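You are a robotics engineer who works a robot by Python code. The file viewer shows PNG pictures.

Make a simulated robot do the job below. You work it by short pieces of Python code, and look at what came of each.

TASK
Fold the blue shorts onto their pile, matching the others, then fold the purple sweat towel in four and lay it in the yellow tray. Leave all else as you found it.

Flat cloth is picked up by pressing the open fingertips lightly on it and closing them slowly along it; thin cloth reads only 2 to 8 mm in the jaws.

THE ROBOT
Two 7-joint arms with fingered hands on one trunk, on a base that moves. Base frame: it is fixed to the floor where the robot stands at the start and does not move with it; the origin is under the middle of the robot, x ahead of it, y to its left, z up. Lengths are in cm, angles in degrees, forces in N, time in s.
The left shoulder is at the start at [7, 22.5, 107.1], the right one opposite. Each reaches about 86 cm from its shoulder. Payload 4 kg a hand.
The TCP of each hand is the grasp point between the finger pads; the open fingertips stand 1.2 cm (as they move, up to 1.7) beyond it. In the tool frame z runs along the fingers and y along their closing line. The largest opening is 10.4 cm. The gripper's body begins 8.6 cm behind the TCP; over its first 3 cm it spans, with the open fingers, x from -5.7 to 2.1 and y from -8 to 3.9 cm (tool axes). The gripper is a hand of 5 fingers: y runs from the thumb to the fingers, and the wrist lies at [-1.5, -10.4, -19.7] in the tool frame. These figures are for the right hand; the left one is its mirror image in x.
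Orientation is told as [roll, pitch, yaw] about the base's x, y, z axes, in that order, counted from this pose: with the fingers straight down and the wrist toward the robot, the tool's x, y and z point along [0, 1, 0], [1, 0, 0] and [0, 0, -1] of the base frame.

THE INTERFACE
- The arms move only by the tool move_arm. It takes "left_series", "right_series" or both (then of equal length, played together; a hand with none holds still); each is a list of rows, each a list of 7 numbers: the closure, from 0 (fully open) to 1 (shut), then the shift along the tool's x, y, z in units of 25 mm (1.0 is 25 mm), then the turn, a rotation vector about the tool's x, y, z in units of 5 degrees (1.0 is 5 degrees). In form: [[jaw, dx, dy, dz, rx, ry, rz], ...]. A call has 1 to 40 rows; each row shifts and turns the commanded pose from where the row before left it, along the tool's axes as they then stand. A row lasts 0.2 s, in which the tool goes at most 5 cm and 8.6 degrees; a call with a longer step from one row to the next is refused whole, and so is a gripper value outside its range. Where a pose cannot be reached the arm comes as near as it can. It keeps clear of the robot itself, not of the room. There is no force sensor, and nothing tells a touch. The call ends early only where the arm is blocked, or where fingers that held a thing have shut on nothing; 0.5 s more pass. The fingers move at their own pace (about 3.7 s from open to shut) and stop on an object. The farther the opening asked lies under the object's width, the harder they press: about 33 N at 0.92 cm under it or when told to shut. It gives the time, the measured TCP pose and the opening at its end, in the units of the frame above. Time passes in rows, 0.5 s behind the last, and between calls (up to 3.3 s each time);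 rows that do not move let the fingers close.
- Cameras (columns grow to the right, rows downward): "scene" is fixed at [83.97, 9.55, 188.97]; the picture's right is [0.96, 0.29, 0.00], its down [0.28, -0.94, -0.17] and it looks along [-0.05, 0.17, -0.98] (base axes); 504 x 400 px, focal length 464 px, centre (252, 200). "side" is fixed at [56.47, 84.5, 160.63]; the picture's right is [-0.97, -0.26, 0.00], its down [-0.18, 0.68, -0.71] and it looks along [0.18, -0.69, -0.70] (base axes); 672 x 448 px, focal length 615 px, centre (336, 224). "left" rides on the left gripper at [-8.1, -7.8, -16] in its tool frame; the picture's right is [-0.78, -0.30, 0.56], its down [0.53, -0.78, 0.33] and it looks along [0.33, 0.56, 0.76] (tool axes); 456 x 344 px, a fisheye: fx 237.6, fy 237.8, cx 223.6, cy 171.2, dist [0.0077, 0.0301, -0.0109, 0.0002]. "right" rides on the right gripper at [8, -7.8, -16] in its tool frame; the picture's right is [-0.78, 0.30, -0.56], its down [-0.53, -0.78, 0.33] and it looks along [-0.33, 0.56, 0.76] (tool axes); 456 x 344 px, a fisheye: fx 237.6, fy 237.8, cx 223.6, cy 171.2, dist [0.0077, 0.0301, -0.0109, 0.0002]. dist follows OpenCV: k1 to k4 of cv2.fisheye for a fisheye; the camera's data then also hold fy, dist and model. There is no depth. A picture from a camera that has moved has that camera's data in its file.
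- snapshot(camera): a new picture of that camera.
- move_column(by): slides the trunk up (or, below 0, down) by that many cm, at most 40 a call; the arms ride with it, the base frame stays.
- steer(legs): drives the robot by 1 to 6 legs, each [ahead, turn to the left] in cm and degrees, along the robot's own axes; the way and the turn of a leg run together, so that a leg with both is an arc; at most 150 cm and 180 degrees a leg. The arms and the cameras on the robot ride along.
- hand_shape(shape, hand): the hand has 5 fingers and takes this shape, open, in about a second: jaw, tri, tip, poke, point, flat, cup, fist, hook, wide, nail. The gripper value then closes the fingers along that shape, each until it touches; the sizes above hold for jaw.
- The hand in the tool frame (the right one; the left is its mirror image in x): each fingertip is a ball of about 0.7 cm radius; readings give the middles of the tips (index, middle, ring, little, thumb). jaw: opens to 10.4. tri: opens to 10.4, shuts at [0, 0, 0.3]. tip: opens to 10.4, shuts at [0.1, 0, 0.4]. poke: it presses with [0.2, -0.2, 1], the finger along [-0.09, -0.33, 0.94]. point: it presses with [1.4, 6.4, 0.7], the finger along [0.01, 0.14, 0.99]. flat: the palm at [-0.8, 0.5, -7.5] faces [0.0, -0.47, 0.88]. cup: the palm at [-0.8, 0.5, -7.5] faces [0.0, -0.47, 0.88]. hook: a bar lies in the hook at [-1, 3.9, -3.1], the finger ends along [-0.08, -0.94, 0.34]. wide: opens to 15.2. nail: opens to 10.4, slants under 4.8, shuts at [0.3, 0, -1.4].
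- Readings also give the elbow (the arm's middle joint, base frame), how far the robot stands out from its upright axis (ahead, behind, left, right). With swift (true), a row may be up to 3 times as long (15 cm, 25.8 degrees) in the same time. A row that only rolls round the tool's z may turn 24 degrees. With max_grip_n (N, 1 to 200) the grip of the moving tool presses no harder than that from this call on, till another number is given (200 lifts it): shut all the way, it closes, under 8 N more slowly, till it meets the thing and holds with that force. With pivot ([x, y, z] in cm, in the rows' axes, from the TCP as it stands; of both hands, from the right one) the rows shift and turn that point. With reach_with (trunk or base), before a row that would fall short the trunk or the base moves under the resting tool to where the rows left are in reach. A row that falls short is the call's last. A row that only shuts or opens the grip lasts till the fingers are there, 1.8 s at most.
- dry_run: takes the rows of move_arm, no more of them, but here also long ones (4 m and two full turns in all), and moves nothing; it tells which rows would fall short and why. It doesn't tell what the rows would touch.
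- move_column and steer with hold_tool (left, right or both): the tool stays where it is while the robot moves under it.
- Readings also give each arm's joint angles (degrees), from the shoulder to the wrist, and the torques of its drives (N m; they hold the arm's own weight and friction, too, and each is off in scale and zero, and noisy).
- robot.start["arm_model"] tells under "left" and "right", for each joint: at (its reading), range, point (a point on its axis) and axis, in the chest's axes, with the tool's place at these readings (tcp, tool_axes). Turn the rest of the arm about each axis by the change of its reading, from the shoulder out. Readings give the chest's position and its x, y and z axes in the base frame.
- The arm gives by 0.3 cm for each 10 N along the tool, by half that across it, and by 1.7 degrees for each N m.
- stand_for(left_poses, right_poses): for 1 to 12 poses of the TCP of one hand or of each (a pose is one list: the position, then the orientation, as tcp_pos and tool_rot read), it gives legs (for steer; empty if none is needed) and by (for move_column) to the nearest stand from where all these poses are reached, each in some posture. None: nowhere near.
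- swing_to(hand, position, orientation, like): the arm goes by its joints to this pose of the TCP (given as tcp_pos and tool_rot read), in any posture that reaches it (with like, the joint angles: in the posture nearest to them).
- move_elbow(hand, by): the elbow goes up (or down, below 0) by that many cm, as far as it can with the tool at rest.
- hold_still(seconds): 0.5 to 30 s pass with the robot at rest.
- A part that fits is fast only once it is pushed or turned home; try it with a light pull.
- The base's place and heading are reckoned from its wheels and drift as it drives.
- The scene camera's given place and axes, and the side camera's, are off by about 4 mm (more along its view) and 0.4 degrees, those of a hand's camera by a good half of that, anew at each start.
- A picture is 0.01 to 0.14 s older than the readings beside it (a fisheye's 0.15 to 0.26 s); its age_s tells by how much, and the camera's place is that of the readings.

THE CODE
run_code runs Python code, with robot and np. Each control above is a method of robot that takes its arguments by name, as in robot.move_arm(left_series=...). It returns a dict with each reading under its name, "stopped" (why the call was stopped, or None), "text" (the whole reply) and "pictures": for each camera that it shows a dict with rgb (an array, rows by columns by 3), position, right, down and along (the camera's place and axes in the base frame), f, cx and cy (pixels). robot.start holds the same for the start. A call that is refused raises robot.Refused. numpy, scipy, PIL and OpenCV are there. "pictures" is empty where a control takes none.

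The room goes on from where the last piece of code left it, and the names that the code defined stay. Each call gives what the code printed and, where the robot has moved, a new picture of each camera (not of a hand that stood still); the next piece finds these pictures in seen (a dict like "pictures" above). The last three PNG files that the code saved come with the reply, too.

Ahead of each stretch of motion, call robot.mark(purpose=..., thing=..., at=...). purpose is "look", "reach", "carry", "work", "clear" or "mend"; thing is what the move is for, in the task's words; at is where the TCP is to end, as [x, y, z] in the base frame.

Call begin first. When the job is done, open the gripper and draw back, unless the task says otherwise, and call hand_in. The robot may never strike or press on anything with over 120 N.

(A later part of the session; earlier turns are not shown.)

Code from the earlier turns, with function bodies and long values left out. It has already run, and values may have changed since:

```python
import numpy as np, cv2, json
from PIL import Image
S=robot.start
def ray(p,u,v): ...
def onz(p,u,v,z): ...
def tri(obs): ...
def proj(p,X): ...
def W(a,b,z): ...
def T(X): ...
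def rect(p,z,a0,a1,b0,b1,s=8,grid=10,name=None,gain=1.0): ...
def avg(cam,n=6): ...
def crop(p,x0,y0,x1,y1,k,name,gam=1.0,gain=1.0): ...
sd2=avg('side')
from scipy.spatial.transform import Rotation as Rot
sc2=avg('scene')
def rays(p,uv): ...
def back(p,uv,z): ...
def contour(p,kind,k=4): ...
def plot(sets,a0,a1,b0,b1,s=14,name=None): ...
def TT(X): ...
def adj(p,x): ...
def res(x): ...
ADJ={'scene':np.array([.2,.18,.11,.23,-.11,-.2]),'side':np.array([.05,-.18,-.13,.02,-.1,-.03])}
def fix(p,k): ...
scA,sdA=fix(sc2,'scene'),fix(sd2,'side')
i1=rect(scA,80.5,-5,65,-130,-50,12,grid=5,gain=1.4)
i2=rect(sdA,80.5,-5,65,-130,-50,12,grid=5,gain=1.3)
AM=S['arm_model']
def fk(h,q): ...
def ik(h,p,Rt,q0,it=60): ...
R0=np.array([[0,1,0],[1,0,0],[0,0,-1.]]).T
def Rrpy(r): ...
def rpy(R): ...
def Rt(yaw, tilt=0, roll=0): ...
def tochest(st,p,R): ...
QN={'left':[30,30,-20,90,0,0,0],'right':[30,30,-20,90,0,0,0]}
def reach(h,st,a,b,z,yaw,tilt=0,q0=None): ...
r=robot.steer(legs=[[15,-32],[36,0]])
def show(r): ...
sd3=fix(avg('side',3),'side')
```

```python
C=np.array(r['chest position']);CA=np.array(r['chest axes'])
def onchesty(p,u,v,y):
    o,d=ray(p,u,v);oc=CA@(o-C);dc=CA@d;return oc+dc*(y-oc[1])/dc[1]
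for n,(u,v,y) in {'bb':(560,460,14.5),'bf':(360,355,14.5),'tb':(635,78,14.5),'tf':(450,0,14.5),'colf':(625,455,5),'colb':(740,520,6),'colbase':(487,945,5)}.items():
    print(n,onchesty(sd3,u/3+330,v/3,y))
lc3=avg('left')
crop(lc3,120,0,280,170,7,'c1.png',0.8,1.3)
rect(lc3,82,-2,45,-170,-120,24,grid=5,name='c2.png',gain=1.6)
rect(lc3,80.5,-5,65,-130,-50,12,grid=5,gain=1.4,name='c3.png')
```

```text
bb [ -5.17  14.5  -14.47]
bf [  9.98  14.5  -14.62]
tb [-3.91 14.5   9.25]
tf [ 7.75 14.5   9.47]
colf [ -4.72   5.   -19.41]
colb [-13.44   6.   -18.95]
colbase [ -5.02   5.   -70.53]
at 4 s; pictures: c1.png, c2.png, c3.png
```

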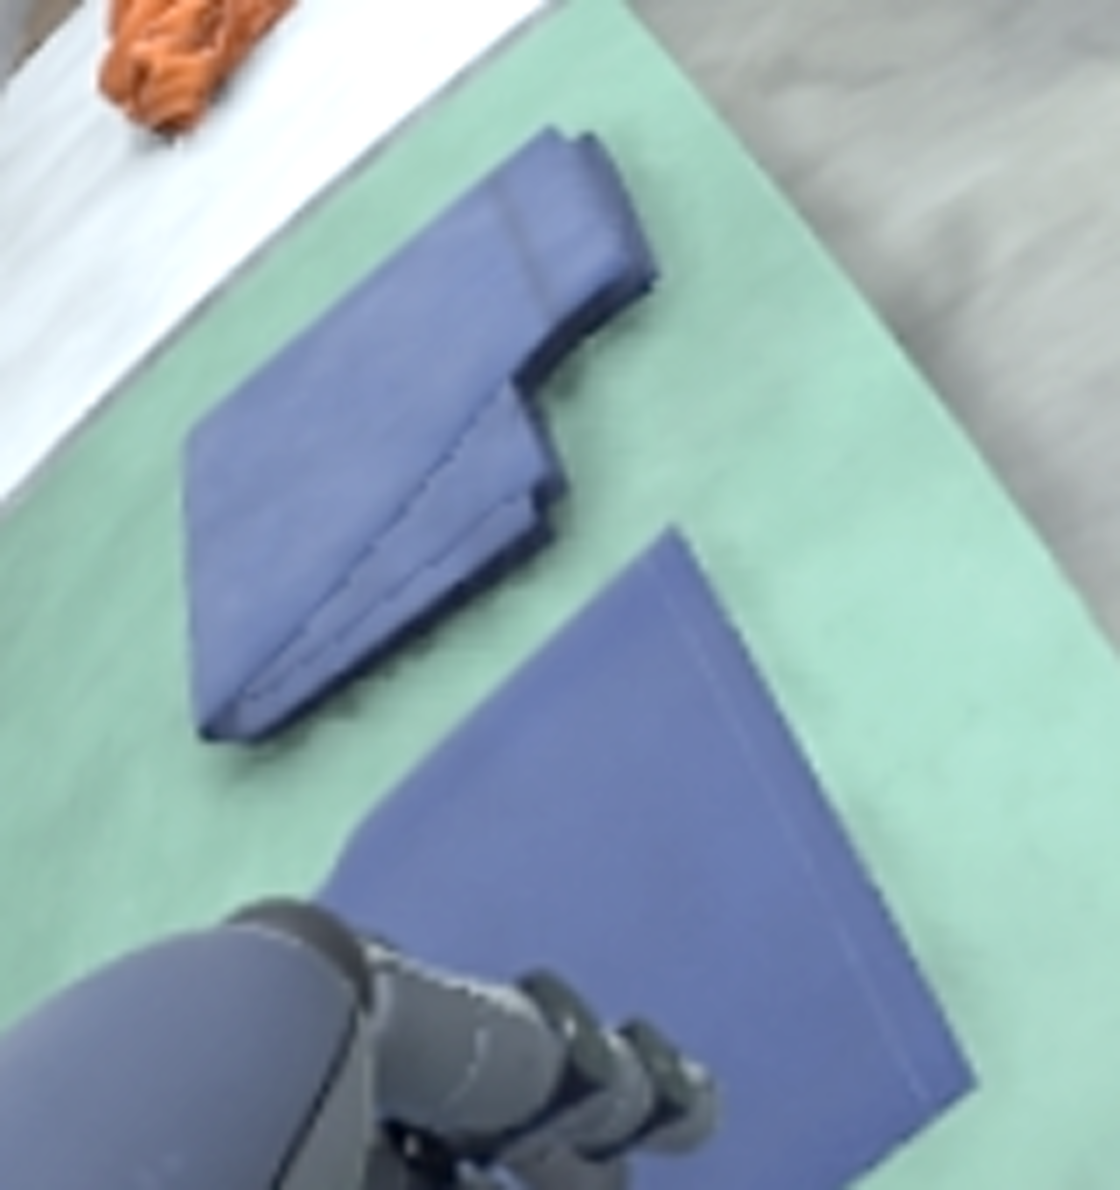

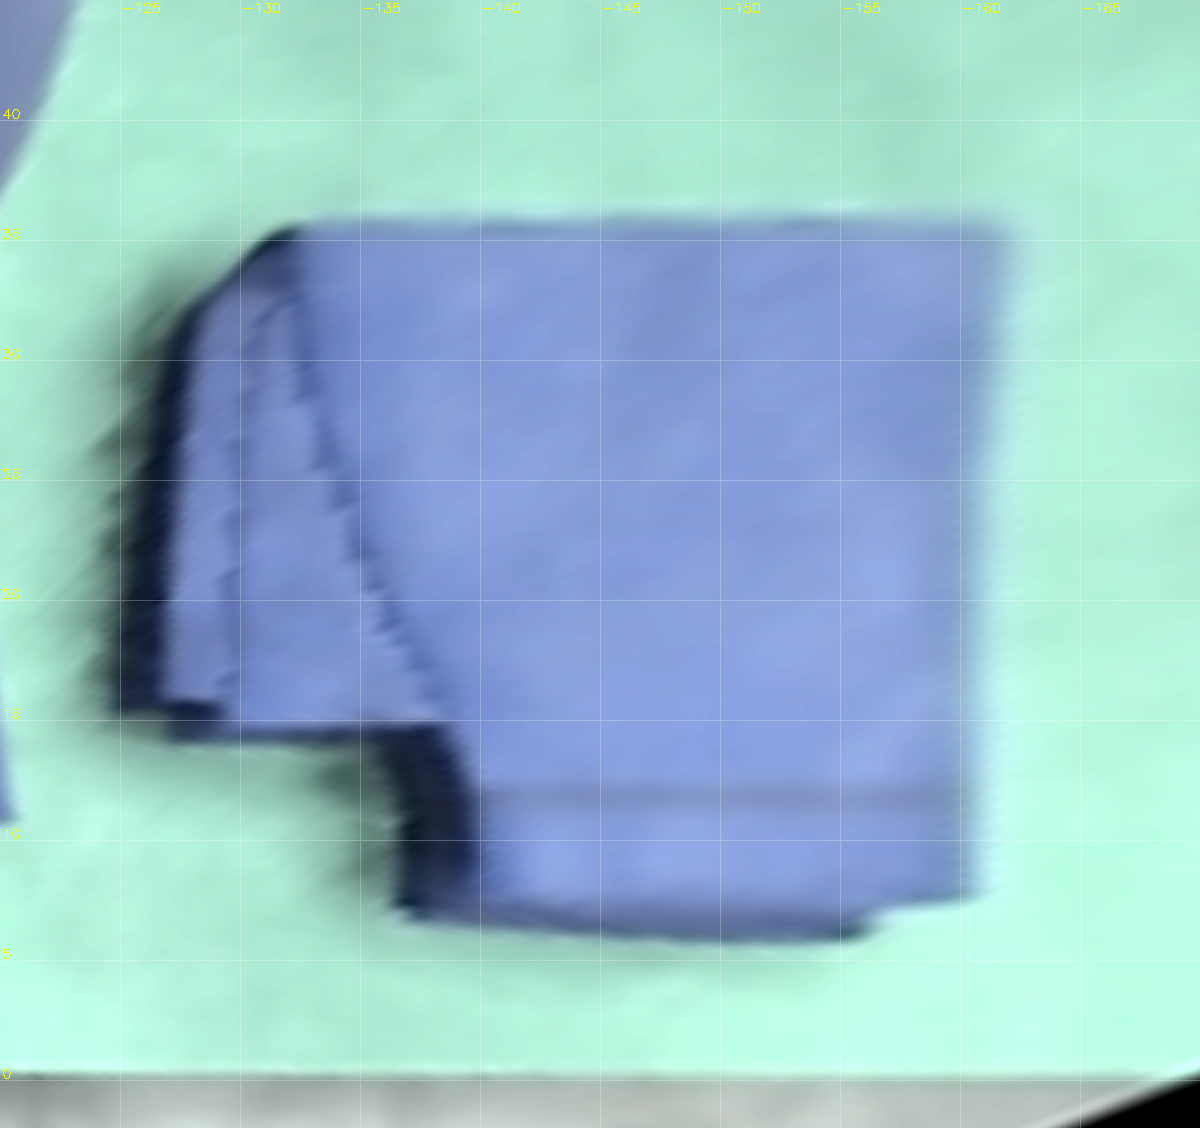

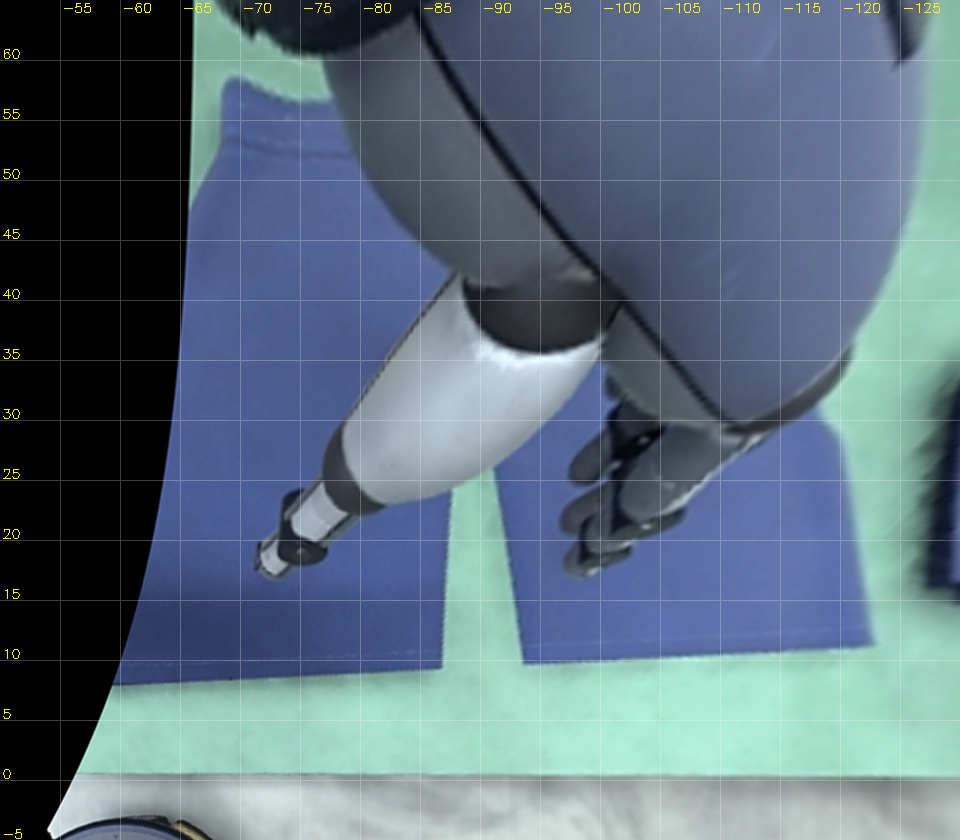

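```python
def Lp(x,y): return (lc3,x/7+120-.5,y/7-.5)
def Sp(x,y): return (sdA,x/10,y/10+10)
for n,(l,s_) in {'waistR':((550,126),(908,120)),'farL':((203,724),(305,897)),'hemL':((560,478),(1148,645)),'waistL':((640,256),(1222,392)),'cross':((513,378),(1000,510)),'low waist':((657,273),(1250,440)),'lowhem':((556,538),(1140,765)),'hemR':((672,523),(1432,760))}.items():
    X,e=tri([Lp(*l),Sp(*s_)]);print(n,T(X),e)
def seg(p1,q1,p2,q2):
    t=np.linspace(0,1,12)[:,None];A=p1+(q1-p1)*t;B=p2+(q2-p2)*t
    return np.linalg.norm(A[:,None]-B[None],axis=2).min()
def caps(h,q):
    P,R,pts,_=fk(h,q);sx=1 if h=='right' else -1
    f=lambda v:P+R@(np.array(v,float)*[sx,1,1])
    return [(pts[1],pts[3],6),(pts[3],pts[5],5.5),(pts[5],f([-1.5,0,-9]),5),(f([-1.5,0,-9]),f([-1,0,-1]),4),(f([8,-7.8,-16]),f([8,-7.8,-16]),2.5)]
def clear(ql,qr):
    cl,cr=caps('left',ql),caps('right',qr)
    d=min(seg(a[0],a[1],b[0],b[1])-a[2]-b[2] for a in cl for b in cr)
    dc=99
    for cs in(cl,cr):
        for i,(p,q,rad) in enumerate(cs):
            for t in np.linspace(0.4 if i==0 else 0,1,6):
                x=p+(q-p)*t;dd=np.maximum(np.maximum(np.array([-15,-15,-15])-x,x-np.array([10,15,10])),0)
                dc=min(dc,np.linalg.norm(dd)-rad)
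    return round(d,1),round(dc,1)
def evalp(st,Ls,Rs,verbose=False,q0=None):
    ql,qr=q0 if q0 else (None,None);out=[]
    for l,r_ in zip(Ls,Rs):
        a=reach('left',st,*l,q0=ql);b=reach('right',st,*r_,q0=qr);ql,qr=a[0],b[0]
        c=clear(ql,qr);out.append((a[1]+a[2],b[1]+b[2],a[3],b[3],c[0],c[1],min(a[4][2],b[4][2])))
        if verbose:print(ql.round(),qr.round(),np.array(out[-1]))
    o=np.array(out);return np.r_[o[:,:4].max(0),o[:,4:].min(0)]
import time;t0=time.time()
for name,Ls,Rs,sts in [
 ('Lfar -90,Rnear +90',[(55,-107,81,-87),(54,-88,97,-87,15),(53,-70,83,-87,25)],[(14,-121,81,93),(12.5,-91,103,93),(11,-61,83,93)],[(-10,-95,0,112),(-10,-85,-15,112),(-12,-80,-30,112),(-10,-100,-15,112),(-10,-90,-30,120)]),
 ('Lnear -90,Rfar +90',[(14,-121,81,-87),(12.5,-91,103,-87,15),(11,-61,83,-87,25)],[(55,-107,81,93),(54,-88,97,93),(53,-70,83,93)],[(-10,-95,0,112),(-10,-105,15,112),(-12,-110,30,112),(-10,-100,30,112),(-10,-110,45,112)])]:
    for st in sts: print(name,st,evalp(st,Ls,Rs))
print(time.time()-t0)
```

```text
waistR [   7.44 -157.83   82.69] [0.24, 0.24]
farL [  34.35 -130.87   82.61] [0.22, 0.22]
hemL [  14.46 -129.21   81.72] [0.19, 0.19]
waistL [   7.02 -140.7    81.44] [0.17, 0.17]
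cross [  14.53 -137.2    82.32] [0.17, 0.17]
low waist [   6.91 -139.95   80.46] [0.28, 0.28]
lowhem [  16.05 -127.57   80.15] [0.15, 0.15]
hemR [  11.04 -121.94   80.94] [0.17, 0.17]
Lfar -90,Rnear +90 (-10, -95, 0, 112) [218.6    9.8   64.1   49.5    9.4   -3.5   97.28]
Lfar -90,Rnear +90 (-10, -85, -15, 112) [ 0.   28.2  63.   42.6   3.1   1.2  94.12]
Lfar -90,Rnear +90 (-12, -80, -30, 112) [ 0.   33.   61.2  45.1   4.8   0.7  93.75]
Lfar -90,Rnear +90 (-10, -100, -15, 112) [ 0.   45.7  60.2  53.2   4.6  -0.7  89.91]
Lfar -90,Rnear +90 (-10, -90, -30, 120) [  0.    59.    57.    46.1    8.9    2.6  100.05]
Lnear -90,Rfar +90 (-10, -95, 0, 112) [19.7  21.9  43.5  64.1   3.7   2.7  94.83]
Lnear -90,Rfar +90 (-10, -105, 15, 112) [ 0.1   8.8  46.2  63.7   7.9   0.3  93.66]
Lnear -90,Rfar +90 (-12, -110, 30, 112) [ 0.    7.9  54.7  63.5   9.    0.9  94.32]
Lnear -90,Rfar +90 (-10, -100, 30, 112) [ 8.1  0.  46.3 60.3  5.8 -0.7 89.8]
Lnear -90,Rfar +90 (-10, -110, 45, 112) [ 0.    0.   58.4  60.7   4.4  -2.5  92.71]
2.1616013050079346
at 4 s; pictures: none, as the robot has not moved
```

```python
last=r
def cur(h,r=None):
    r=r or last
    return np.array(r[h+'_tcp_pos'],float),Rrpy(r[h+'_tool_rot'])
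def rows_from(p,R,poses):
    rows=[]
    for P,Q,j in poses:
        d=R.T@(P-p)/2.5;w=np.degrees(Rot.from_matrix(R.T@Q).as_rotvec())/5
        rows.append([float(j)]+[float(v) for v in d]+[float(v) for v in w]);p,R=P,Q
    return rows
def virt(st,P,Q):
    p,R=tochest(st,P,Q);C=np.array(last['chest position']);CA=np.array(last['chest axes'])
    return C+CA.T@p,CA.T@R
def dry(st,Ls,Rs):
    kw={}
    for h,Ps in(('left',Ls),('right',Rs)):
        if Ps is None: continue
        ps=[]
        for x in Ps:
            P,Q=W(*x[:3]),Rt(*x[3:])
            if st is not None:P,Q=virt(st,P,Q)
            ps.append((P,Q,.5))
        kw[h+'_series']=rows_from(*cur(h),ps)
    try: return robot.dry_run(**kw)
    except robot.Refused as e: return {'text':'REFUSED '+str(e)}
t0=time.time()
d=dry((-10,-85,-15,112),[(50,-95,95,-60),(55,-107,81,-87),(54,-88,97,-87,15),(53,-70,83,-87,25)],[(20,-118,95,60),(14,-121,81,93),(12.5,-91,103,93),(11,-61,83,93)])
print(d,time.time()-t0)
d=dry((-10,-105,20,112),[(20,-100,95,-40),(14,-121,81,-87),(12.5,-91,103,-87,15),(11,-61,83,-87,25)],[(50,-105,95,60),(55,-107,81,93),(54,-88,97,93),(53,-70,83,93)])
print(d)
```

```text
{'stopped': None, 'text': 'right hand would fall short: row 1, 2, 3, 4 (row 1: joint 7 at its end (1 is at the shoulder); short by 7.6 cm and 18.0 degrees; the last pose is in reach with the trunk moved by -40.0 cm; with reach_with the robot looks for a place from which the rows are in reach)\nleft fingertips at the last pose, as now bent (base frame): [[107.5, -32.1, 80.3], [109.1, -32.6, 80.3], [110.8, -33.0, 80.7], [112.5, -32.3, 82.3], [110.6, -21.9, 75.5]]\nright fingertips at the last pose, as now bent (base frame): [[72.5, -0.5, 77.8], [74.2, -0.8, 77.7], [75.9, -1.2, 78.1], [77.3, -1.8, 80.0], [70.3, -12.0, 77.9]]', 'right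 hand would fall short': 'row 1, 2, 3, 4 (row 1: joint 7 at its end (1 is at the shoulder); short by 7.6 cm and 18.0 degrees; the last pose is in reach with the trunk moved by -40.0 cm; with reach_with the robot looks for a place from which the rows are in reach)', 'left fingertips at the last pose, as now bent (base frame)': [[107.5, -32.1, 80.3], [109.1, -32.6, 80.3], [110.8, -33.0, 80.7], [112.5, -32.3, 82.3], [110.6, -21.9, 75.5]], 'right fingertips at the last pose, as now bent (base frame)': [[72.5, -0.5, 77.8], [74.2, -0.8, 77.7], [75.9, -1.2, 78.1], [77.3, -1.8, 80.0], [70.3, -12.0, 77.9]], 'pictures': {}} 0.3775675296783447
{'stopped': None, 'text': 'left hand would fall short: row 1, 2, 3 (row 1: joint 4 at its end (1 is at the shoulder); short by 38.7 cm and 46.0 degrees; another posture of the arm reaches the last pose; with reach_with the robot looks for a place from which the rows are in reach)\nright hand would fall short: row 2, 3, 4 (row 2: joint 7 at its end (1 is at the shoulder); short by 15.0 cm and 34.0 degrees; no clear posture reaches the last pose from here; it does with the base 10.0 cm ahead and 0.0 to the left; with reach_with the robot looks for a place from which the rows are in reach)\nleft fingertips at the last pose, as now bent (base frame): [[87.8, -15.6, 80.3], [88.8, -16.9, 80.3], [90.0, -18.1, 80.7], [91.8, -18.6, 82.3], [96.2, -9.0, 75.5]]\nright fingertips at the last pose, as now bent (base frame): [[115.2, -46.7, 77.8], [116.4, -47.9, 77.7], [117.5, -49.2, 78.1], [118.3, -50.5, 80.0], [106.8, -54.9, 77.9]]', 'left hand would fall short': 'row 1, 2, 3 (row 1: joint 4 at its end (1 is at the shoulder); short by 38.7 cm and 46.0 degrees; another posture of the arm reaches the last pose; with reach_with the robot looks for a place from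 which the rows are in reach)', 'right hand would fall short': 'row 2, 3, 4 (row 2: joint 7 at its end (1 is at the shoulder); short by 15.0 cm and 34.0 degrees; no clear posture reaches the last pose from here; it does with the base 10.0 cm ahead and 0.0 to the left; with reach_with the robot looks for a place from which the rows are in reach)', 'left fingertips at the last pose, as now bent (base frame)': [[87.8, -15.6, 80.3], [88.8, -16.9, 80.3], [90.0, -18.1, 80.7], [91.8, -18.6, 82.3], [96.2, -9.0, 75.5]], 'right fingertips at the last pose, as now bent (base frame)': [[115.2, -46.7, 77.8], [116.4, -47.9, 77.7], [117.5, -49.2, 78.1], [118.3, -50.5, 80.0], [106.8, -54.9, 77.9]], 'pictures': {}}
at 4 s; pictures: scene, side
```

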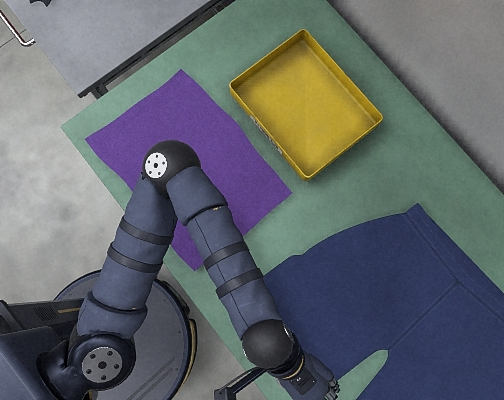

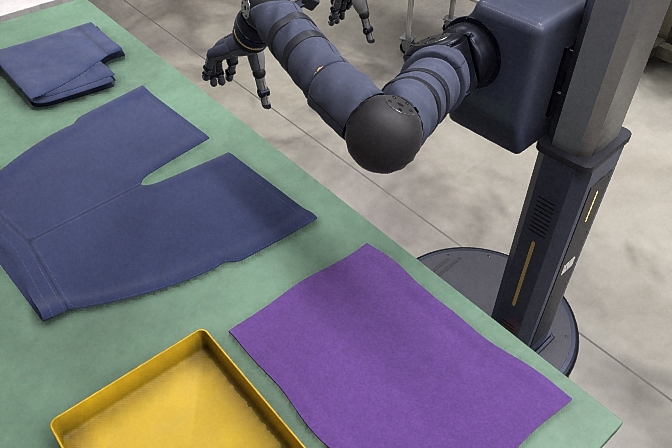

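```python
for h in['left','right']:
    P,R,pts,axs=fk(h,np.zeros(7));print(h,P);print(R);print(np.c_[pts,axs])
```

```text
left [  3.46  21.02 -86.03]
[[ 0.   0.8 -0.6]
 [ 1.   0.   0. ]
 [ 0.  -0.6 -0.8]]
[[  6.99  15.48   0.01   0.    -1.    -0.  ]
 [  6.99  22.48   0.01   1.    -0.     0.  ]
 [  6.99  22.49  -9.89  -0.    -0.     1.  ]
 [  8.99  22.5  -32.99  -0.    -1.    -0.  ]
 [  7.    22.5  -42.91  -0.    -0.     1.  ]
 [  7.    22.5  -63.99  -0.    -1.    -0.  ]
 [  7.    22.51 -69.49  -0.    -0.     1.  ]]
right [  3.46 -20.99 -86.04]
[[-0.   0.8 -0.6]
 [ 1.   0.   0. ]
 [ 0.  -0.6 -0.8]]
[[  6.99 -15.52   0.     0.    -1.    -0.  ]
 [  6.99 -22.52  -0.    -1.     0.    -0.  ]
 [  6.99 -22.52  -9.9    0.     0.    -1.  ]
 [  9.   -22.52 -33.     0.    -1.    -0.  ]
 [  7.   -22.51 -42.92   0.     0.    -1.  ]
 [  6.99 -22.51 -64.     0.    -1.    -0.  ]
 [  7.   -22.5  -69.5    0.     0.    -1.  ]]
at 4 s; pictures: none, as the robot has not moved
```

```python
_,RT0,_p,_=fk('left',np.zeros(7));RT0=Rot.from_matrix(RT0).as_matrix()
SH=np.array([7,22.5,0.]);OFF=RT0.T@np.array([-3.54,-1.48,-22.04])
RG=np.array(AM['left']['range']);MM=np.diag([1,-1,1.]);MX=np.diag([-1,1,1.])
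q4s=np.radians(np.linspace(7.2,150,600))
def wv(q4): return np.array([2,0,-33.])+Rot.from_rotvec(np.outer(np.atleast_1d(q4),[0,-1,0])).apply([-2,0,-31.])
dd=np.linalg.norm(wv(q4s),axis=1)
PSI=np.radians(np.arange(-180,180,5))
def allik(h,p,R):
    # p,R in chest frame. returns q[nb,npsi,7], elbow[npsi,3], wrist
    if h=='right': p=MM@p;R=MM@R@MX
    w=p-R@OFF;v=w-SH;d=np.linalg.norm(v)
    if d>dd[0] or d<dd[-1]: return None
    q4=np.interp(-d,-dd,q4s);w0=wv(q4)[0];n0=w0/np.linalg.norm(w0);e0=np.array([2,0,-33.]);u0=e0-n0*(e0@n0);u0/=np.linalg.norm(u0)
    F0=np.c_[n0,u0,np.cross(n0,u0)]
    n=v/d;u=np.array([0,0,-1.]);u=u-n*(u@n);u/=np.linalg.norm(u);t=np.cross(n,u)
    uu=np.cos(PSI)[:,None]*u+np.sin(PSI)[:,None]*t
    F=np.stack([np.broadcast_to(n,uu.shape),uu,np.cross(n,uu)],-1);R3=F@F0.T
    e=Rot.from_matrix(R3).as_euler('YXZ',degrees=True);A=np.c_[-e[:,0],e[:,1],e[:,2]];A2=np.c_[A[:,0]+180,180-A[:,1],A[:,2]+180]
    R4=R3@Rot.from_rotvec([0,-q4,0]).as_matrix();Rw=R4.transpose(0,2,1)@R@RT0.T
    e=Rot.from_matrix(Rw).as_euler('ZYZ',degrees=True);B=np.c_[e[:,0],-e[:,1],e[:,2]];B2=np.c_[B[:,0]+180,-B[:,1],B[:,2]+180]
    wr=lambda x:(x+180)%360-180
    q=np.array([np.c_[wr(a),np.full(len(PSI),np.degrees(q4)),wr(b)] for a in(A,A2) for b in(B,B2)])
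    el=SH+R3@e0
    if h=='right': el=el*[1,-1,1];w=w*[1,-1,1]
    return q,el,w,d
def boxd(x):
    return np.linalg.norm(np.maximum(np.maximum(np.array([-15,-15,-15])-x,x-np.array([10,15,10])),0),axis=-1)
def armscore(h,st,pose):
    p,R=tochest(st,W(*pose[:3]),Rt(*pose[3:]));o=allik(h,p,R)
    if o is None: return None
    q,el,w,d=o;sh=SH*[1,1 if h=='left' else -1,1]
    m=np.minimum(q-RG[:,0],RG[:,1]-q).min(-1)
    t=np.linspace(0,1,6)[:,None,None]
    c=np.minimum(boxd(sh+(el-sh)*(.5+.5*t)).min(0),boxd(el+(w-el)*t).min(0))-6
    c=np.minimum(c,el[:,2]+st[3]-6-88)
    return np.minimum(np.minimum(m,c[None]*6),(64.1-d)*8),q,el,w
def pathik(h,st,poses,branches=(0,1,2,3),maxd=4):
    sc_=[armscore(h,st,p) for p in poses]
    if any(s is None for s in sc_): return -99,None,None
    best=(-99,None,None)
    for b in branches:
        v=sc_[0][0][b].copy();v+=1e-3*v;bp=[]
        for s0,s in zip(sc_,sc_[1:]):
            cand=np.array([np.where(np.abs(np.roll(s0[1][b],k,0)-s[1][b]).max(1)<50,np.roll(v,k)-.01*abs(k),-99) for k in range(-maxd,maxd+1)]);k=cand.argmax(0);bp.append(k-maxd);v=np.minimum(cand.max(0),s[0][b])+1e-3*s[0][b]
        i=v.argmax()
        if v[i]>best[0]:
            idx=[i]
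            for k in bp[::-1]: idx.append((idx[-1]-k[idx[-1]])%len(PSI))
            idx=idx[::-1];best=(round(v[i],1),[s[1][b][j] for s,j in zip(sc_,idx)],b)
    return best
for h in['left','right']:
    C=np.array(last['chest position']);CA=np.array(last['chest axes']);p,R=cur(h);q,el,w,d=allik(h,CA@(p-C),CA@R)
    e=np.abs(q-np.array(last[h+'_joint angles'])).max(-1);print(e.min(),np.unravel_index(e.argmin(),e.shape))
def arc(p0,p1,hh,yaw0,yaw1,t0=0,t1=0,n=7):
    out=[]
    for s in np.linspace(0,1,n):
        c=(1-np.cos(np.pi*s))/2
        out.append((p0[0]+(p1[0]-p0[0])*c,p0[1]+(p1[1]-p0[1])*c,p0[2]+(p1[2]-p0[2])*c+hh*np.sin(np.pi*s),yaw0+(yaw1-yaw0)*s,t0+(t1-t0)*s))
    return out
far=lambda y,t1:arc((55.5,-107,81),(53.5,-70,83),14,y,y,0,t1)
near=lambda y,t1:arc((14,-121,81),(11,-61,83),20,y,y,0,t1)
t0=time.time();resu=[]
for a0 in[-8,-14]:
  for b0 in range(-115,-64,10):
    for hd in range(-45,46,15):
      for zc in[108,120]:
        st=(a0,b0,hd,zc)
        for nm,(L,R_) in {'Lfar':(far(-87,25),near(93,-15)),'Lnear':(near(-87,25),far(93,-15))}.items():
            l=pathik('left',st,L,(0,1))
            if l[0]<0: continue
            r_=pathik('right',st,R_,(0,1))
            if r_[0]<0: continue
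            c=min(clear(x,y)[0] for x,y in zip(l[1],r_[1]))
            resu.append((min(l[0],r_[0],c*5),nm,st,l[0],l[2],r_[0],r_[2],c))
resu.sort(reverse=True)
for x in resu[:20]:print(x)
print(time.time()-t0)
```

```text
2.070609797619497 (np.int64(2), np.int64(55))
0.6480170178550964 (np.int64(1), np.int64(57))
2.010761260986328
at 4 s; pictures: none, as the robot has not moved
```

```python
for st in[(-10,-85,-15,112),(-10,-105,20,112),(-10,-95,0,115)]:
    print(st)
    for nm,h,P in[('Lfar','left',far(-87,25)),('Rnear','right',near(93,-15)),('Rnear-','right',near(-87,25)),('Lnear','left',near(-87,25)),('Lnear+','left',near(93,-15)),('Rfar','right',far(93,-15))]:
        o=[armscore(h,st,p) for p in P]
        print(nm,pathik(h,st,P)[::2],[None if s is None else s[0].max(1).round().astype(int).tolist() for s in o])
```

```text
(-10, -85, -15, 112)
Lfar (np.float64(6.2), 1) [[6, 6, -130, -130], [29, 29, -24, -24], [48, 41, -11, -11], [52, 45, -2, 1], [48, 55, 2, 7], [42, 55, 7, 7], [34, 55, -5, -5]]
Rnear (np.float64(-9.4), 0) [[24, 24, 21, 24], [14, 14, 14, 14], [5, 5, 5, 5], [8, 8, -3, -3], [20, 13, -94, -94], [-3, -3, -100, -100], [-9, -9, -95, -95]]
Rnear- (-99, None) [[1, 1, -4, 1], [-5, -5, -5, -5], [4, 4, -19, -19], [4, 7, -103, -103], [-21, -21, -98, -98], [-49, -49, -77, -77], None]
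Lnear (-99, None) [[9, 9, -77, -77], [16, 16, -86, -86], [13, 13, -23, -23], None, None, None, [9, 9, 9, 9]]
Lnear+ (-99, None) [None, [-26, -26, -75, -75], [-1, -1, -79, -79], [21, 23, -33, -33], [-4, -4, -9, -9], None, None]
Rfar (-99, None) [None, None, None, None, None, None, None]
(-10, -105, 20, 112)
Lfar (-99, None) [None, None, None, None, None, None, None]
Rnear (-99, None) [None, None, None, [11, 11, -14, -14], [17, 17, -82, -82], [-2, -2, -73, -73], [-12, -12, -70, -70]]
Rnear- (-99, None) [None, None, [17, 17, -29, -29], [2, 2, -82, -82], [-32, -32, -81, -81], None, None]
Lnear (np.float64(4.3), 0) [[11, 10, -92, -92], [18, 18, -97, -97], [9, 9, -12, -12], [4, 4, 4, 4], [16, 16, 15, 16], [25, 33, 15, 35], [25, 32, 6, 13]]
Lnear+ (np.float64(-24.4), 1) [[-24, -24, -85, -85], [-20, -20, -98, -98], [2, 2, -100, -100], [9, 14, -23, -23], [0, 0, 0, 0], [0, 0, 0, 0], [6, 6, 6, 6]]
Rfar (-99, None) [[53, 54, -5, -4], [50, 46, -1, 0], [47, 39, -4, -4], [39, 37, -16, -16], [1, 1, -134, -134], None, None]
(-10, -95, 0, 115)
Lfar (-99, None) [None, [8, 8, -125, -125], [32, 32, -22, -22], [45, 47, -12, -12], [38, 45, -8, -8], [28, 28, -12, -12], [6, 6, -29, -29]]
Rnear (-99, None) [[8, 8, 8, 8], [-5, -5, -5, -5], None, [6, 6, -13, -13], [14, 14, -94, -94], [-6, -6, -90, -90], [-14, -14, -80, -80]]
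Rnear- (-99, None) [[-4, -4, -11, -11], None, [9, 9, -29, -29], [1, 1, -98, -98], [-28, -28, -82, -82], None, None]
Lnear (-99, None) [[12, 12, -84, -84], [18, 18, -93, -93], [6, 6, -18, -18], None, None, [11, 11, 11, 11], [19, 19, 20, 29]]
Lnear+ (-99, None) [[-32, -32, -72, -72], [-20, -20, -81, -81], [1, 1, -93, -93], [15, 15, -30, -30], None, None, None]
Rfar (-99, None) [[15, 15, -23, -23], [26, 26, -19, -19], [25, 25, -23, -23], [8, 8, -124, -124], None, None, None]
at 4 s; pictures: none, as the robot has not moved
```

```python
import itertools,functools
_as=armscore
@functools.lru_cache(maxsize=200000)
def armscore(h,st,pose): return _as(h,st,pose)
far=lambda y0,y1,t1:arc((54.5,-107,81),(52.5,-70,83),15,y0,y1,0,t1)
near=lambda y0,y1,t1:arc((15,-121,81),(12,-61,83),22,y0,y1,0,t1)
cfg={'Lfar':(far(-72,-87,20),near(83,88,0)),'Lnear':(near(-82,-87,20),far(93,75,0))}
t0=time.time();H1={};H2={}
for a0 in[-10,-14,-18,-22]:
  for b0 in range(-125,-54,7):
    for hd in range(-60,61,10):
      for zc in[104,112]:
        st=(a0,b0,hd,zc)
        for nm,(L,R_) in cfg.items():
          if (nm=='Lfar' and hd>10) or (nm=='Lnear' and hd<-10): continue
          for H,sl in((H1,slice(0,4)),(H2,slice(3,7))):
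            if nm=='Lfar':
                l=pathik('left',st,L[sl],(0,1))
                if l[0]<0: continue
                r_=pathik('right',st,R_[sl],(0,1))
            else:
                r_=pathik('right',st,R_[sl],(0,1))
                if r_[0]<0: continue
                l=pathik('left',st,L[sl],(0,1))
            if min(l[0],r_[0])<0: continue
            c=min(clear(x,y)[0] for x,y in zip(l[1],r_[1]))
            H[(nm,st)]=(float(min(l[0],r_[0])),float(c),l[2],r_[2])
  armscore.cache_clear()
print(time.time()-t0,len(H1),len(H2))
one=sorted([(min(H1[k][0],H2[k][0]),k,H1[k],H2[k]) for k in H1 if k in H2],reverse=True)
for x in one[:10]:print(x)
two=sorted([(min(H1[k][0],H2[m][0]),k,m[1][2],H1[k],H2[m]) for k in H1 for m in H2 if k[0]==m[0] and k[1][:2]==m[1][:2] and k[1][3]==m[1][3]],reverse=True)
print()
for x in two[:20]:print(x)
```

```text
19.27598810195923 276 322
(11.5, ('Lfar', (-10, -62, -50, 104)), (11.9, 23.5, 0, 1), (11.5, -0.7, 0, 0))
(10.3, ('Lfar', (-10, -69, -40, 112)), (27.0, 23.5, 0, 1), (10.3, 2.3, 0, 0))
(9.6, ('Lfar', (-10, -76, -20, 104)), (13.1, 23.5, 0, 1), (9.6, 1.1, 0, 0))
(8.8, ('Lfar', (-10, -69, -30, 104)), (8.8, 23.5, 0, 1), (14.9, 2.7, 0, 0))
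(8.7, ('Lfar', (-14, -69, -40, 112)), (10.1, 23.5, 0, 1), (8.7, 3.7, 0, 0))
(7.4, ('Lfar', (-10, -69, -40, 104)), (27.8, 23.5, 0, 1), (7.4, -1.3, 0, 0))
(7.2, ('Lnear', (-10, -104, 20, 104)), (7.4, 0.4, 0, 0), (7.2, 22.4, 0, 0))
(7.1, ('Lnear', (-10, -111, 40, 112)), (7.1, 3.4, 0, 0), (24.1, 23.0, 1, 0))
(6.6, ('Lfar', (-14, -69, -40, 104)), (17.5, 23.5, 0, 1), (6.6, 0.9, 0, 0))
(5.7, ('Lfar', (-10, -76, -20, 112)), (5.7, 23.5, 0, 1), (8.4, 3.7, 0, 0))

(20.9, ('Lfar', (-14, -69, -50, 104)), -20, (25.3, 21.9, 0, 1), (20.9, 8.2, 0, 0))
(17.5, ('Lfar', (-14, -69, -40, 104)), -20, (17.5, 23.5, 0, 1), (20.9, 8.2, 0, 0))
(16.8, ('Lfar', (-14, -69, -50, 112)), -30, (25.6, 21.1, 0, 1), (16.8, 6.9, 0, 0))
(16.8, ('Lfar', (-14, -76, -30, 104)), -10, (20.6, 23.0, 0, 1), (16.8, 5.7, 1, 0))
(16.8, ('Lfar', (-14, -76, -40, 104)), -10, (35.2, 19.1, 0, 1), (16.8, 5.7, 1, 0))
(16.8, ('Lfar', (-14, -76, -50, 104)), -10, (32.0, 15.1, 0, 1), (16.8, 5.7, 1, 0))
(16.8, ('Lfar', (-14, -76, -60, 104)), -10, (21.0, 0.4, 0, 1), (16.8, 5.7, 1, 0))
(15.1, ('Lfar', (-14, -69, -40, 104)), -30, (17.5, 23.5, 0, 1), (15.1, 4.8, 0, 0))
(15.1, ('Lfar', (-14, -69, -50, 104)), -30, (25.3, 21.9, 0, 1), (15.1, 4.8, 0, 0))
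(14.9, ('Lfar', (-10, -69, -40, 104)), -30, (27.8, 23.5, 0, 1), (14.9, 2.7, 0, 0))
(14.9, ('Lfar', (-10, -69, -50, 104)), -30, (27.1, 21.3, 0, 1), (14.9, 2.7, 0, 0))
(14.9, ('Lfar', (-10, -69, -60, 104)), -30, (22.4, 17.3, 0, 1), (14.9, 2.7, 0, 0))
(14.1, ('Lnear', (-10, -111, 30, 112)), 50, (14.1, 5.9, 0, 0), (18.6, 20.0, 1, 0))
(14.1, ('Lnear', (-10, -111, 30, 112)), 40, (14.1, 5.9, 0, 0), (24.1, 23.0, 1, 0))
(14.1, ('Lfar', (-10, -69, -40, 104)), -20, (27.8, 23.5, 0, 1), (14.1, 6.6, 0, 0))
(14.1, ('Lfar', (-10, -69, -50, 104)), -20, (27.1, 21.3, 0, 1), (14.1, 6.6, 0, 0))
(14.1, ('Lfar', (-10, -69, -60, 104)), -20, (22.4, 17.3, 0, 1), (14.1, 6.6, 0, 0))
(14.1, ('Lfar', (-14, -69, -50, 112)), -20, (25.6, 21.1, 0, 1), (14.1, 9.7, 0, 0))
(14.0, ('Lfar', (-10, -69, -40, 112)), -30, (27.0, 23.5, 0, 1), (14.0, 5.4, 0, 0))
(14.0, ('Lfar', (-10, -69, -50, 112)), -30, (32.4, 20.4, 0, 1), (14.0, 5.4, 0, 0))
at 4 s; pictures: none, as the robot has not moved
```

```python
def pathik2(h,seq,branches=(0,1),maxd=4):
    # seq: list of (stand,pose)
    sc_=[armscore(h,st,p) for st,p in seq]
    if any(s is None for s in sc_): return -99,None,None
    best=(-99,None,None)
    for b in branches:
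        v=sc_[0][0][b].copy();bp=[]
        for s0,s in zip(sc_,sc_[1:]):
            cand=np.array([np.where(np.abs(np.roll(s0[1][b],k,0)-s[1][b]).max(1)<60,np.roll(v,k)-.01*abs(k),-99) for k in range(-maxd,maxd+1)]);k=cand.argmax(0);bp.append(k-maxd);v=np.minimum(cand.max(0),s[0][b])+1e-3*s[0][b]
        i=v.argmax()
        if v[i]>best[0]:
            idx=[i]
            for k in bp[::-1]: idx.append((idx[-1]-k[idx[-1]])%len(PSI))
            idx=idx[::-1];best=(round(float(v[i]),1),[s[1][b][j] for s,j in zip(sc_,idx)],b)
    return best
L=far(-75,-87,20);R_=near(85,88,0)
out=[]
for a0 in[-12,-14,-16]:
  for b0 in[-68,-72,-76]:
    for h1 in[-50,-42,-35]:
      for h2 in[-25,-15]:
        for zc in[107,114]:
            s1=(a0,b0,h1,zc);s2=(a0,b0,h2,zc);sm=(a0,b0,(h1+h2)/2,zc)
            mk=lambda P:[(s1,p) for p in P[:4]]+[(sm,P[3])]+[(s2,p) for p in P[3:]]
            l=pathik2('left',mk(L),(0,));r_=pathik2('right',mk(R_),(0,))
            if min(l[0],r_[0])>0: out.append((min(l[0],r_[0]),l[0],r_[0],s1,h2,float(min(clear(x,y)[0] for x,y in zip(l[1],r_[1]))),l[1],r_[1]))
out.sort(key=lambda x:-x[0])
for x in out[:12]:print(x[:6])
print(np.c_[np.array(out[0][6]),np.array(out[0][7])].round())
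```

```text
(21.5, 35.1, 21.5, (-14, -68, -50, 107), -25, 7.8)
(19.5, 24.1, 19.5, (-16, -72, -50, 107), -15, 7.7)
(19.5, 21.6, 19.5, (-16, -72, -42, 107), -15, 7.8)
(17.8, 37.4, 17.8, (-12, -68, -50, 107), -25, 7.0)
(17.8, 26.0, 17.8, (-12, -68, -42, 107), -25, 7.0)
(16.5, 43.5, 16.5, (-14, -72, -50, 114), -25, 7.0)
(16.5, 25.3, 16.5, (-14, -72, -42, 114), -25, 7.0)
(16.4, 33.4, 16.4, (-16, -76, -50, 107), -15, 5.1)
(16.4, 33.4, 16.4, (-16, -76, -42, 107), -15, 5.1)
(16.4, 18.6, 16.4, (-16, -76, -35, 107), -15, 5.1)
(16.1, 35.7, 16.1, (-16, -72, -50, 114), -25, 7.4)
(15.9, 33.1, 15.9, (-14, -72, -50, 107), -15, 7.6)
[[  81.   35.  -83.   52.   90.  -50.  -12.   91.   15. -111.   42.  141.  -91. -114.]
 [  87.   43.  -84.   62.   93.  -53.  -10.  102.   20. -105.   57.  142.  -94. -100.]
 [  94.   57.  -85.   77.   98.  -55.  -11.  106.   22.  -91.   78.  140.  -90.  -77.]
 [ 101.   73.  -91.   89.  106.  -55.  -18.  102.   14.  -74.   94.  132.  -84.  -50.]
 [  96.   52.  -86.   78.  107.  -55.  -21.  103.   31.  -75.  106.  133.  -80.  -43.]
 [  95.   29.  -84.   62.  110.  -56.  -28.  107.   49.  -78.  117.  135.  -77.  -38.]
 [  92.   46.  -84.   76.  117.  -54.  -35.  100.   25.  -70.  122.  117.  -68.  -11.]
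 [  83.   57.  -81.   81.  123.  -52.  -49.   92.    5.  -78.  121.   95.  -62.    5.]
 [  69.   59.  -74.   78.  129.  -49.  -64.   82.   -1.  -93.  118.   77.  -54.    8.]]
at 4 s; pictures: none, as the robot has not moved
```

```python
robot.mark(purpose='reach',thing='blue shorts',at=list(W(54.5,-107,82)))
last=r=robot.steer(legs=[[0,38.9],[32.2,0]])
show(r)
lc4=avg('left',4);rc4=avg('right',4)
rect(lc4,80.5,-5,75,-140,-30,12,grid=5,gain=1.4,name='c1.png')
rect(rc4,80.5,-5,75,-170,-60,12,grid=5,gain=1.1,name='c2.png')
```

```text
left T [ 39.81 -67.66 100.06] rot [0.  0.  5.6] w 10.36 q [ 62.7 121.8 -45.7 130.3 103.5 -60.3  17.4] elb [ 19.39 -31.58 115.8 ] tq [ 0.47  4.4   4.91 -2.19 -0.25  0.53  0.  ]
right T [ 18.46 -98.49  95.49] rot [0.  0.  5.6] w 10.36 q [ 108.7    7.5  -91.1  111.7 -108.3   93.4  -76.1] elb [  -9.45 -115.19  117.6 ] tq [16.42  2.03  9.58 -1.34 -0.54  0.21 -0.02]
base [-15.49 -69.78] -49.6 chest [-15.25 -70.06 107.13] t 8.3 stopped None
at 8 s; pictures: scene, right, left, side, c1.png, c2.png
```

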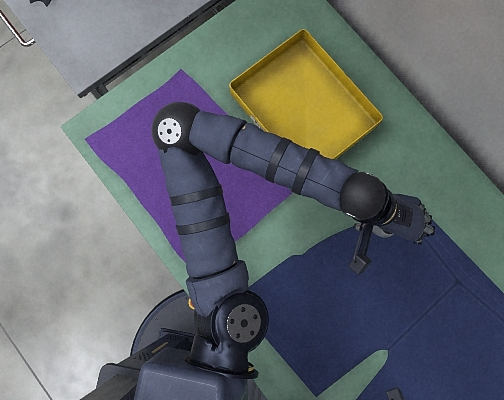

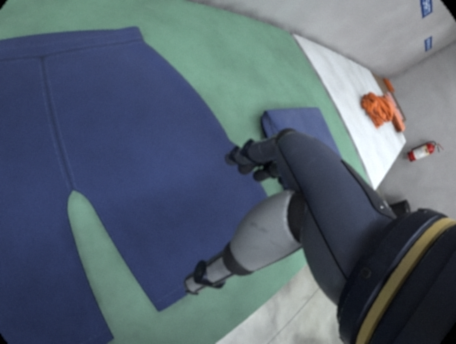

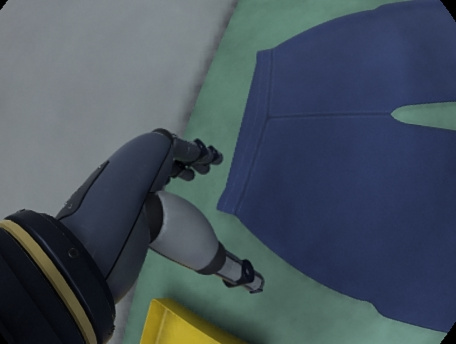

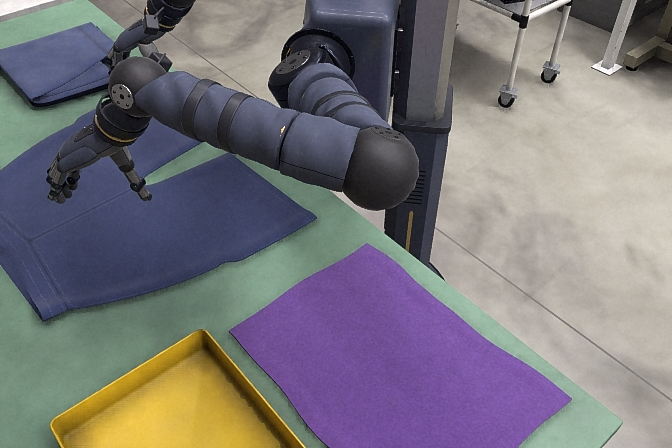

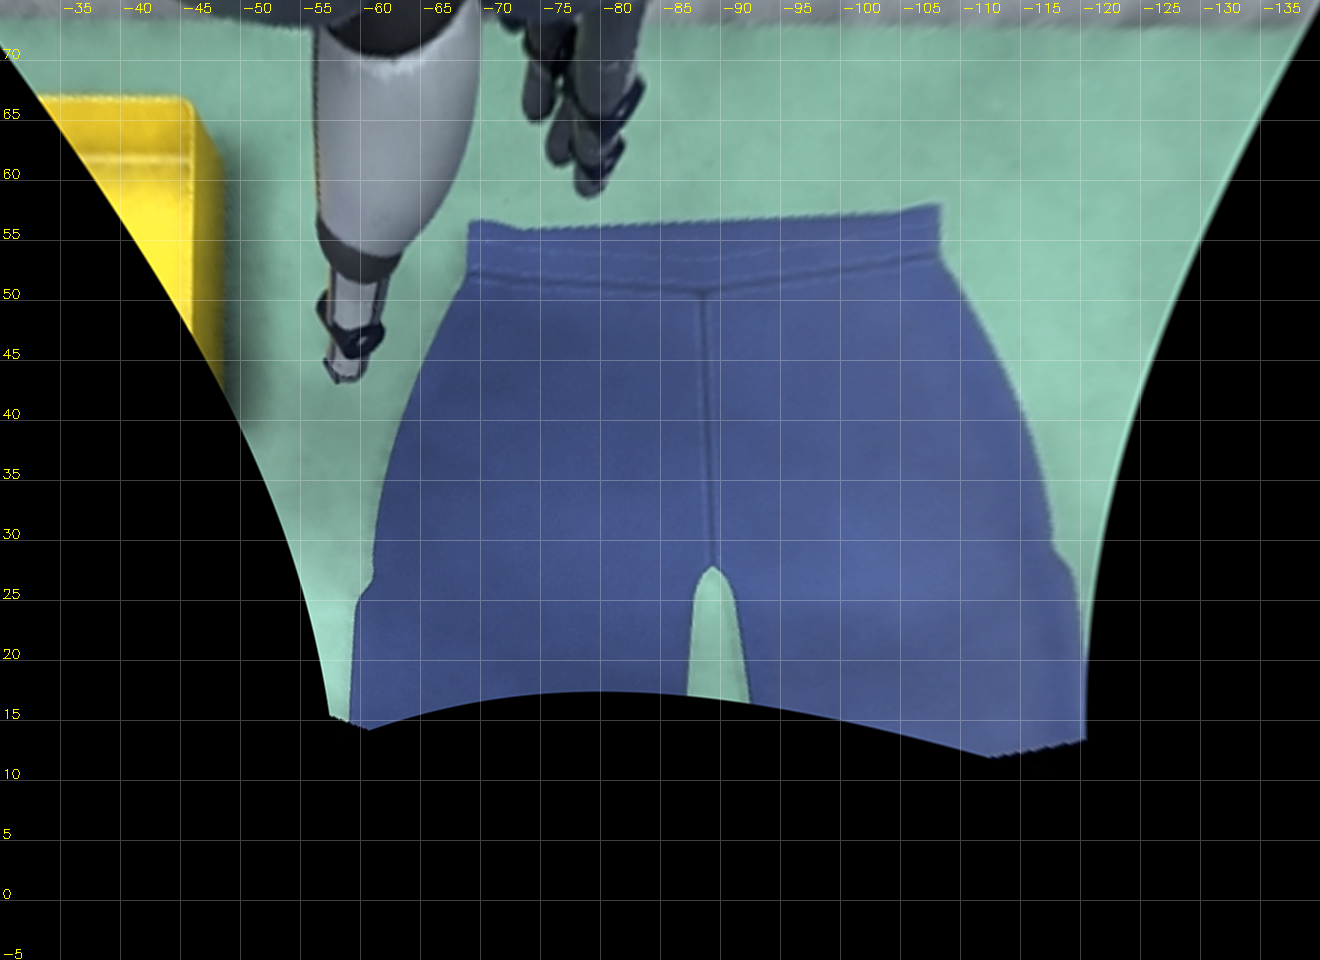

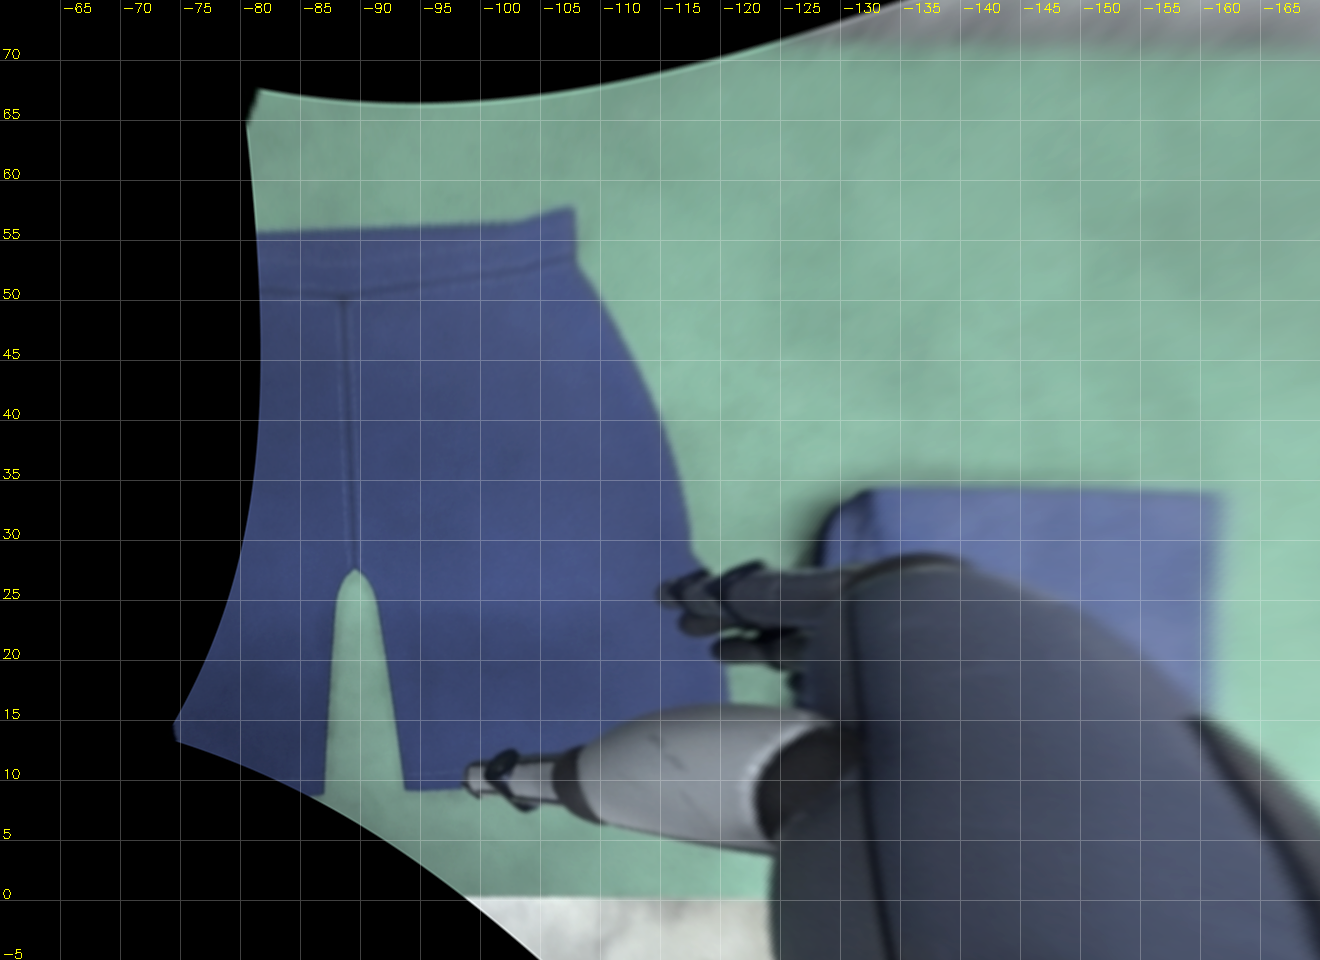

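```python
from scipy.spatial.transform import Slerp
from scipy.interpolate import PchipInterpolator
def stand():
    c=T(last['chest position']);A=np.array(last['chest axes']);return (float(c[0]),float(c[1]),float(np.degrees(np.arctan2(A[0,1],A[0,0]))-55.2),float(c[2]))
def J(w): return float(np.clip(1-w/10.4,0,1))
CMD={}
def start_pose(h): return CMD.get(h) or cur(h)
def path(h,wps,ns,w0=None):
    # wps: list of (a,b,z,yaw,tilt,width[,roll]); ns: rows per segment
    p0,R0_=start_pose(h)
    P=[p0]+[W(*w[:3]) for w in wps];Q=[R0_]+[Rt(w[3],w[4],w[6] if len(w)>6 else 0) for w in wps]
    Js=[J(last[h+'_grip_width']) if w0 is None else J(w0)]+[J(w[5]) for w in wps]
    t=np.r_[0,np.cumsum(ns)];f=PchipInterpolator(t,np.array(P));sl=Slerp(t,Rot.from_matrix(np.array(Q)))
    tt=np.arange(1,t[-1]+1)
    js=np.interp(tt,t,Js)
    if all(w[5]==0 for w in wps): js[:]=1
    return [(f(k),sl(k).as_matrix(),j) for k,j in zip(tt,js)]
def chk(rows):
    a=np.array(rows);return len(a),round(np.linalg.norm(a[:,1:4],axis=1).max()*2.5,2),round(np.linalg.norm(a[:,4:],axis=1).max()*5,2)
def go(L=None,R=None,dryrun=False,**kw):
    global last,r
    ser={}
    for h,ps in(('left',L),('right',R)):
        if ps is not None: ser[h+'_series']=rows_from(*start_pose(h),ps);print(h,chk(ser[h+'_series']))
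    if dryrun:
        d=robot.dry_run(**ser);print('\n'.join(l for l in d['text'].split('\n') if 'fingertips' not in l) or 'dry ok');return d
    last=r=robot.move_arm(**ser,**kw)
    for h,ps in(('left',L),('right',R)):
        if ps is not None:
            if r['stopped']: CMD.pop(h,None)
            else: CMD[h]=(ps[-1][0],ps[-1][1]);print(h,'err',T(r[h+'_tcp_pos'])-T(ps[-1][0]))
    show(r)
    extra=[l for l in r['text'].split('\n') if not l.startswith(('left_','right_','t:','trunk','robot x','stands','chest'))]
    if extra: print(extra)
    return r
st=stand();print(st)
s2=st[:2]+(-22,st[3])
R_=[(13.4,-119.5,92,85,0)]+near(85,88,0)
rr=pathik2('right',[(st,p) for p in R_[:5]]+[(st[:2]+(-35,st[3]),R_[4])]+[(s2,p) for p in R_[4:]],(0,));print(rr[0],np.array(rr[1]).round())
Lp_=path('left',[(50,-95,94,-72,0,5),(53.6,-105.8,86,-80,0,5)],[8,6])
go(L=Lp_,dryrun=True)
```

```text
(-15.250601461579999, -70.06488532110828, -49.58176507742533, 107.13)
20.6 [[ 102.   21. -106.   57.  142.  -93. -100.]
 [  90.   16. -106.   46.  137.  -90. -109.]
 [ 100.   20. -100.   60.  138.  -93.  -95.]
 [ 106.   21.  -90.   79.  139.  -88.  -75.]
 [ 101.   11.  -74.   94.  131.  -83.  -48.]
 [  98.   29.  -70.  107.  128.  -82.  -37.]
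 [ 101.   47.  -70.  118.  130.  -79.  -31.]
 [  95.   22.  -66.  122.  112.  -72.   -5.]
 [  87.    3.  -76.  119.   90.  -67.    7.]
 [  78.   -2.  -90.  115.   74.  -59.    8.]]
left (14, np.float64(4.57), np.float64(2.8))
every row is in reach
at 8 s; pictures: scene, side
```

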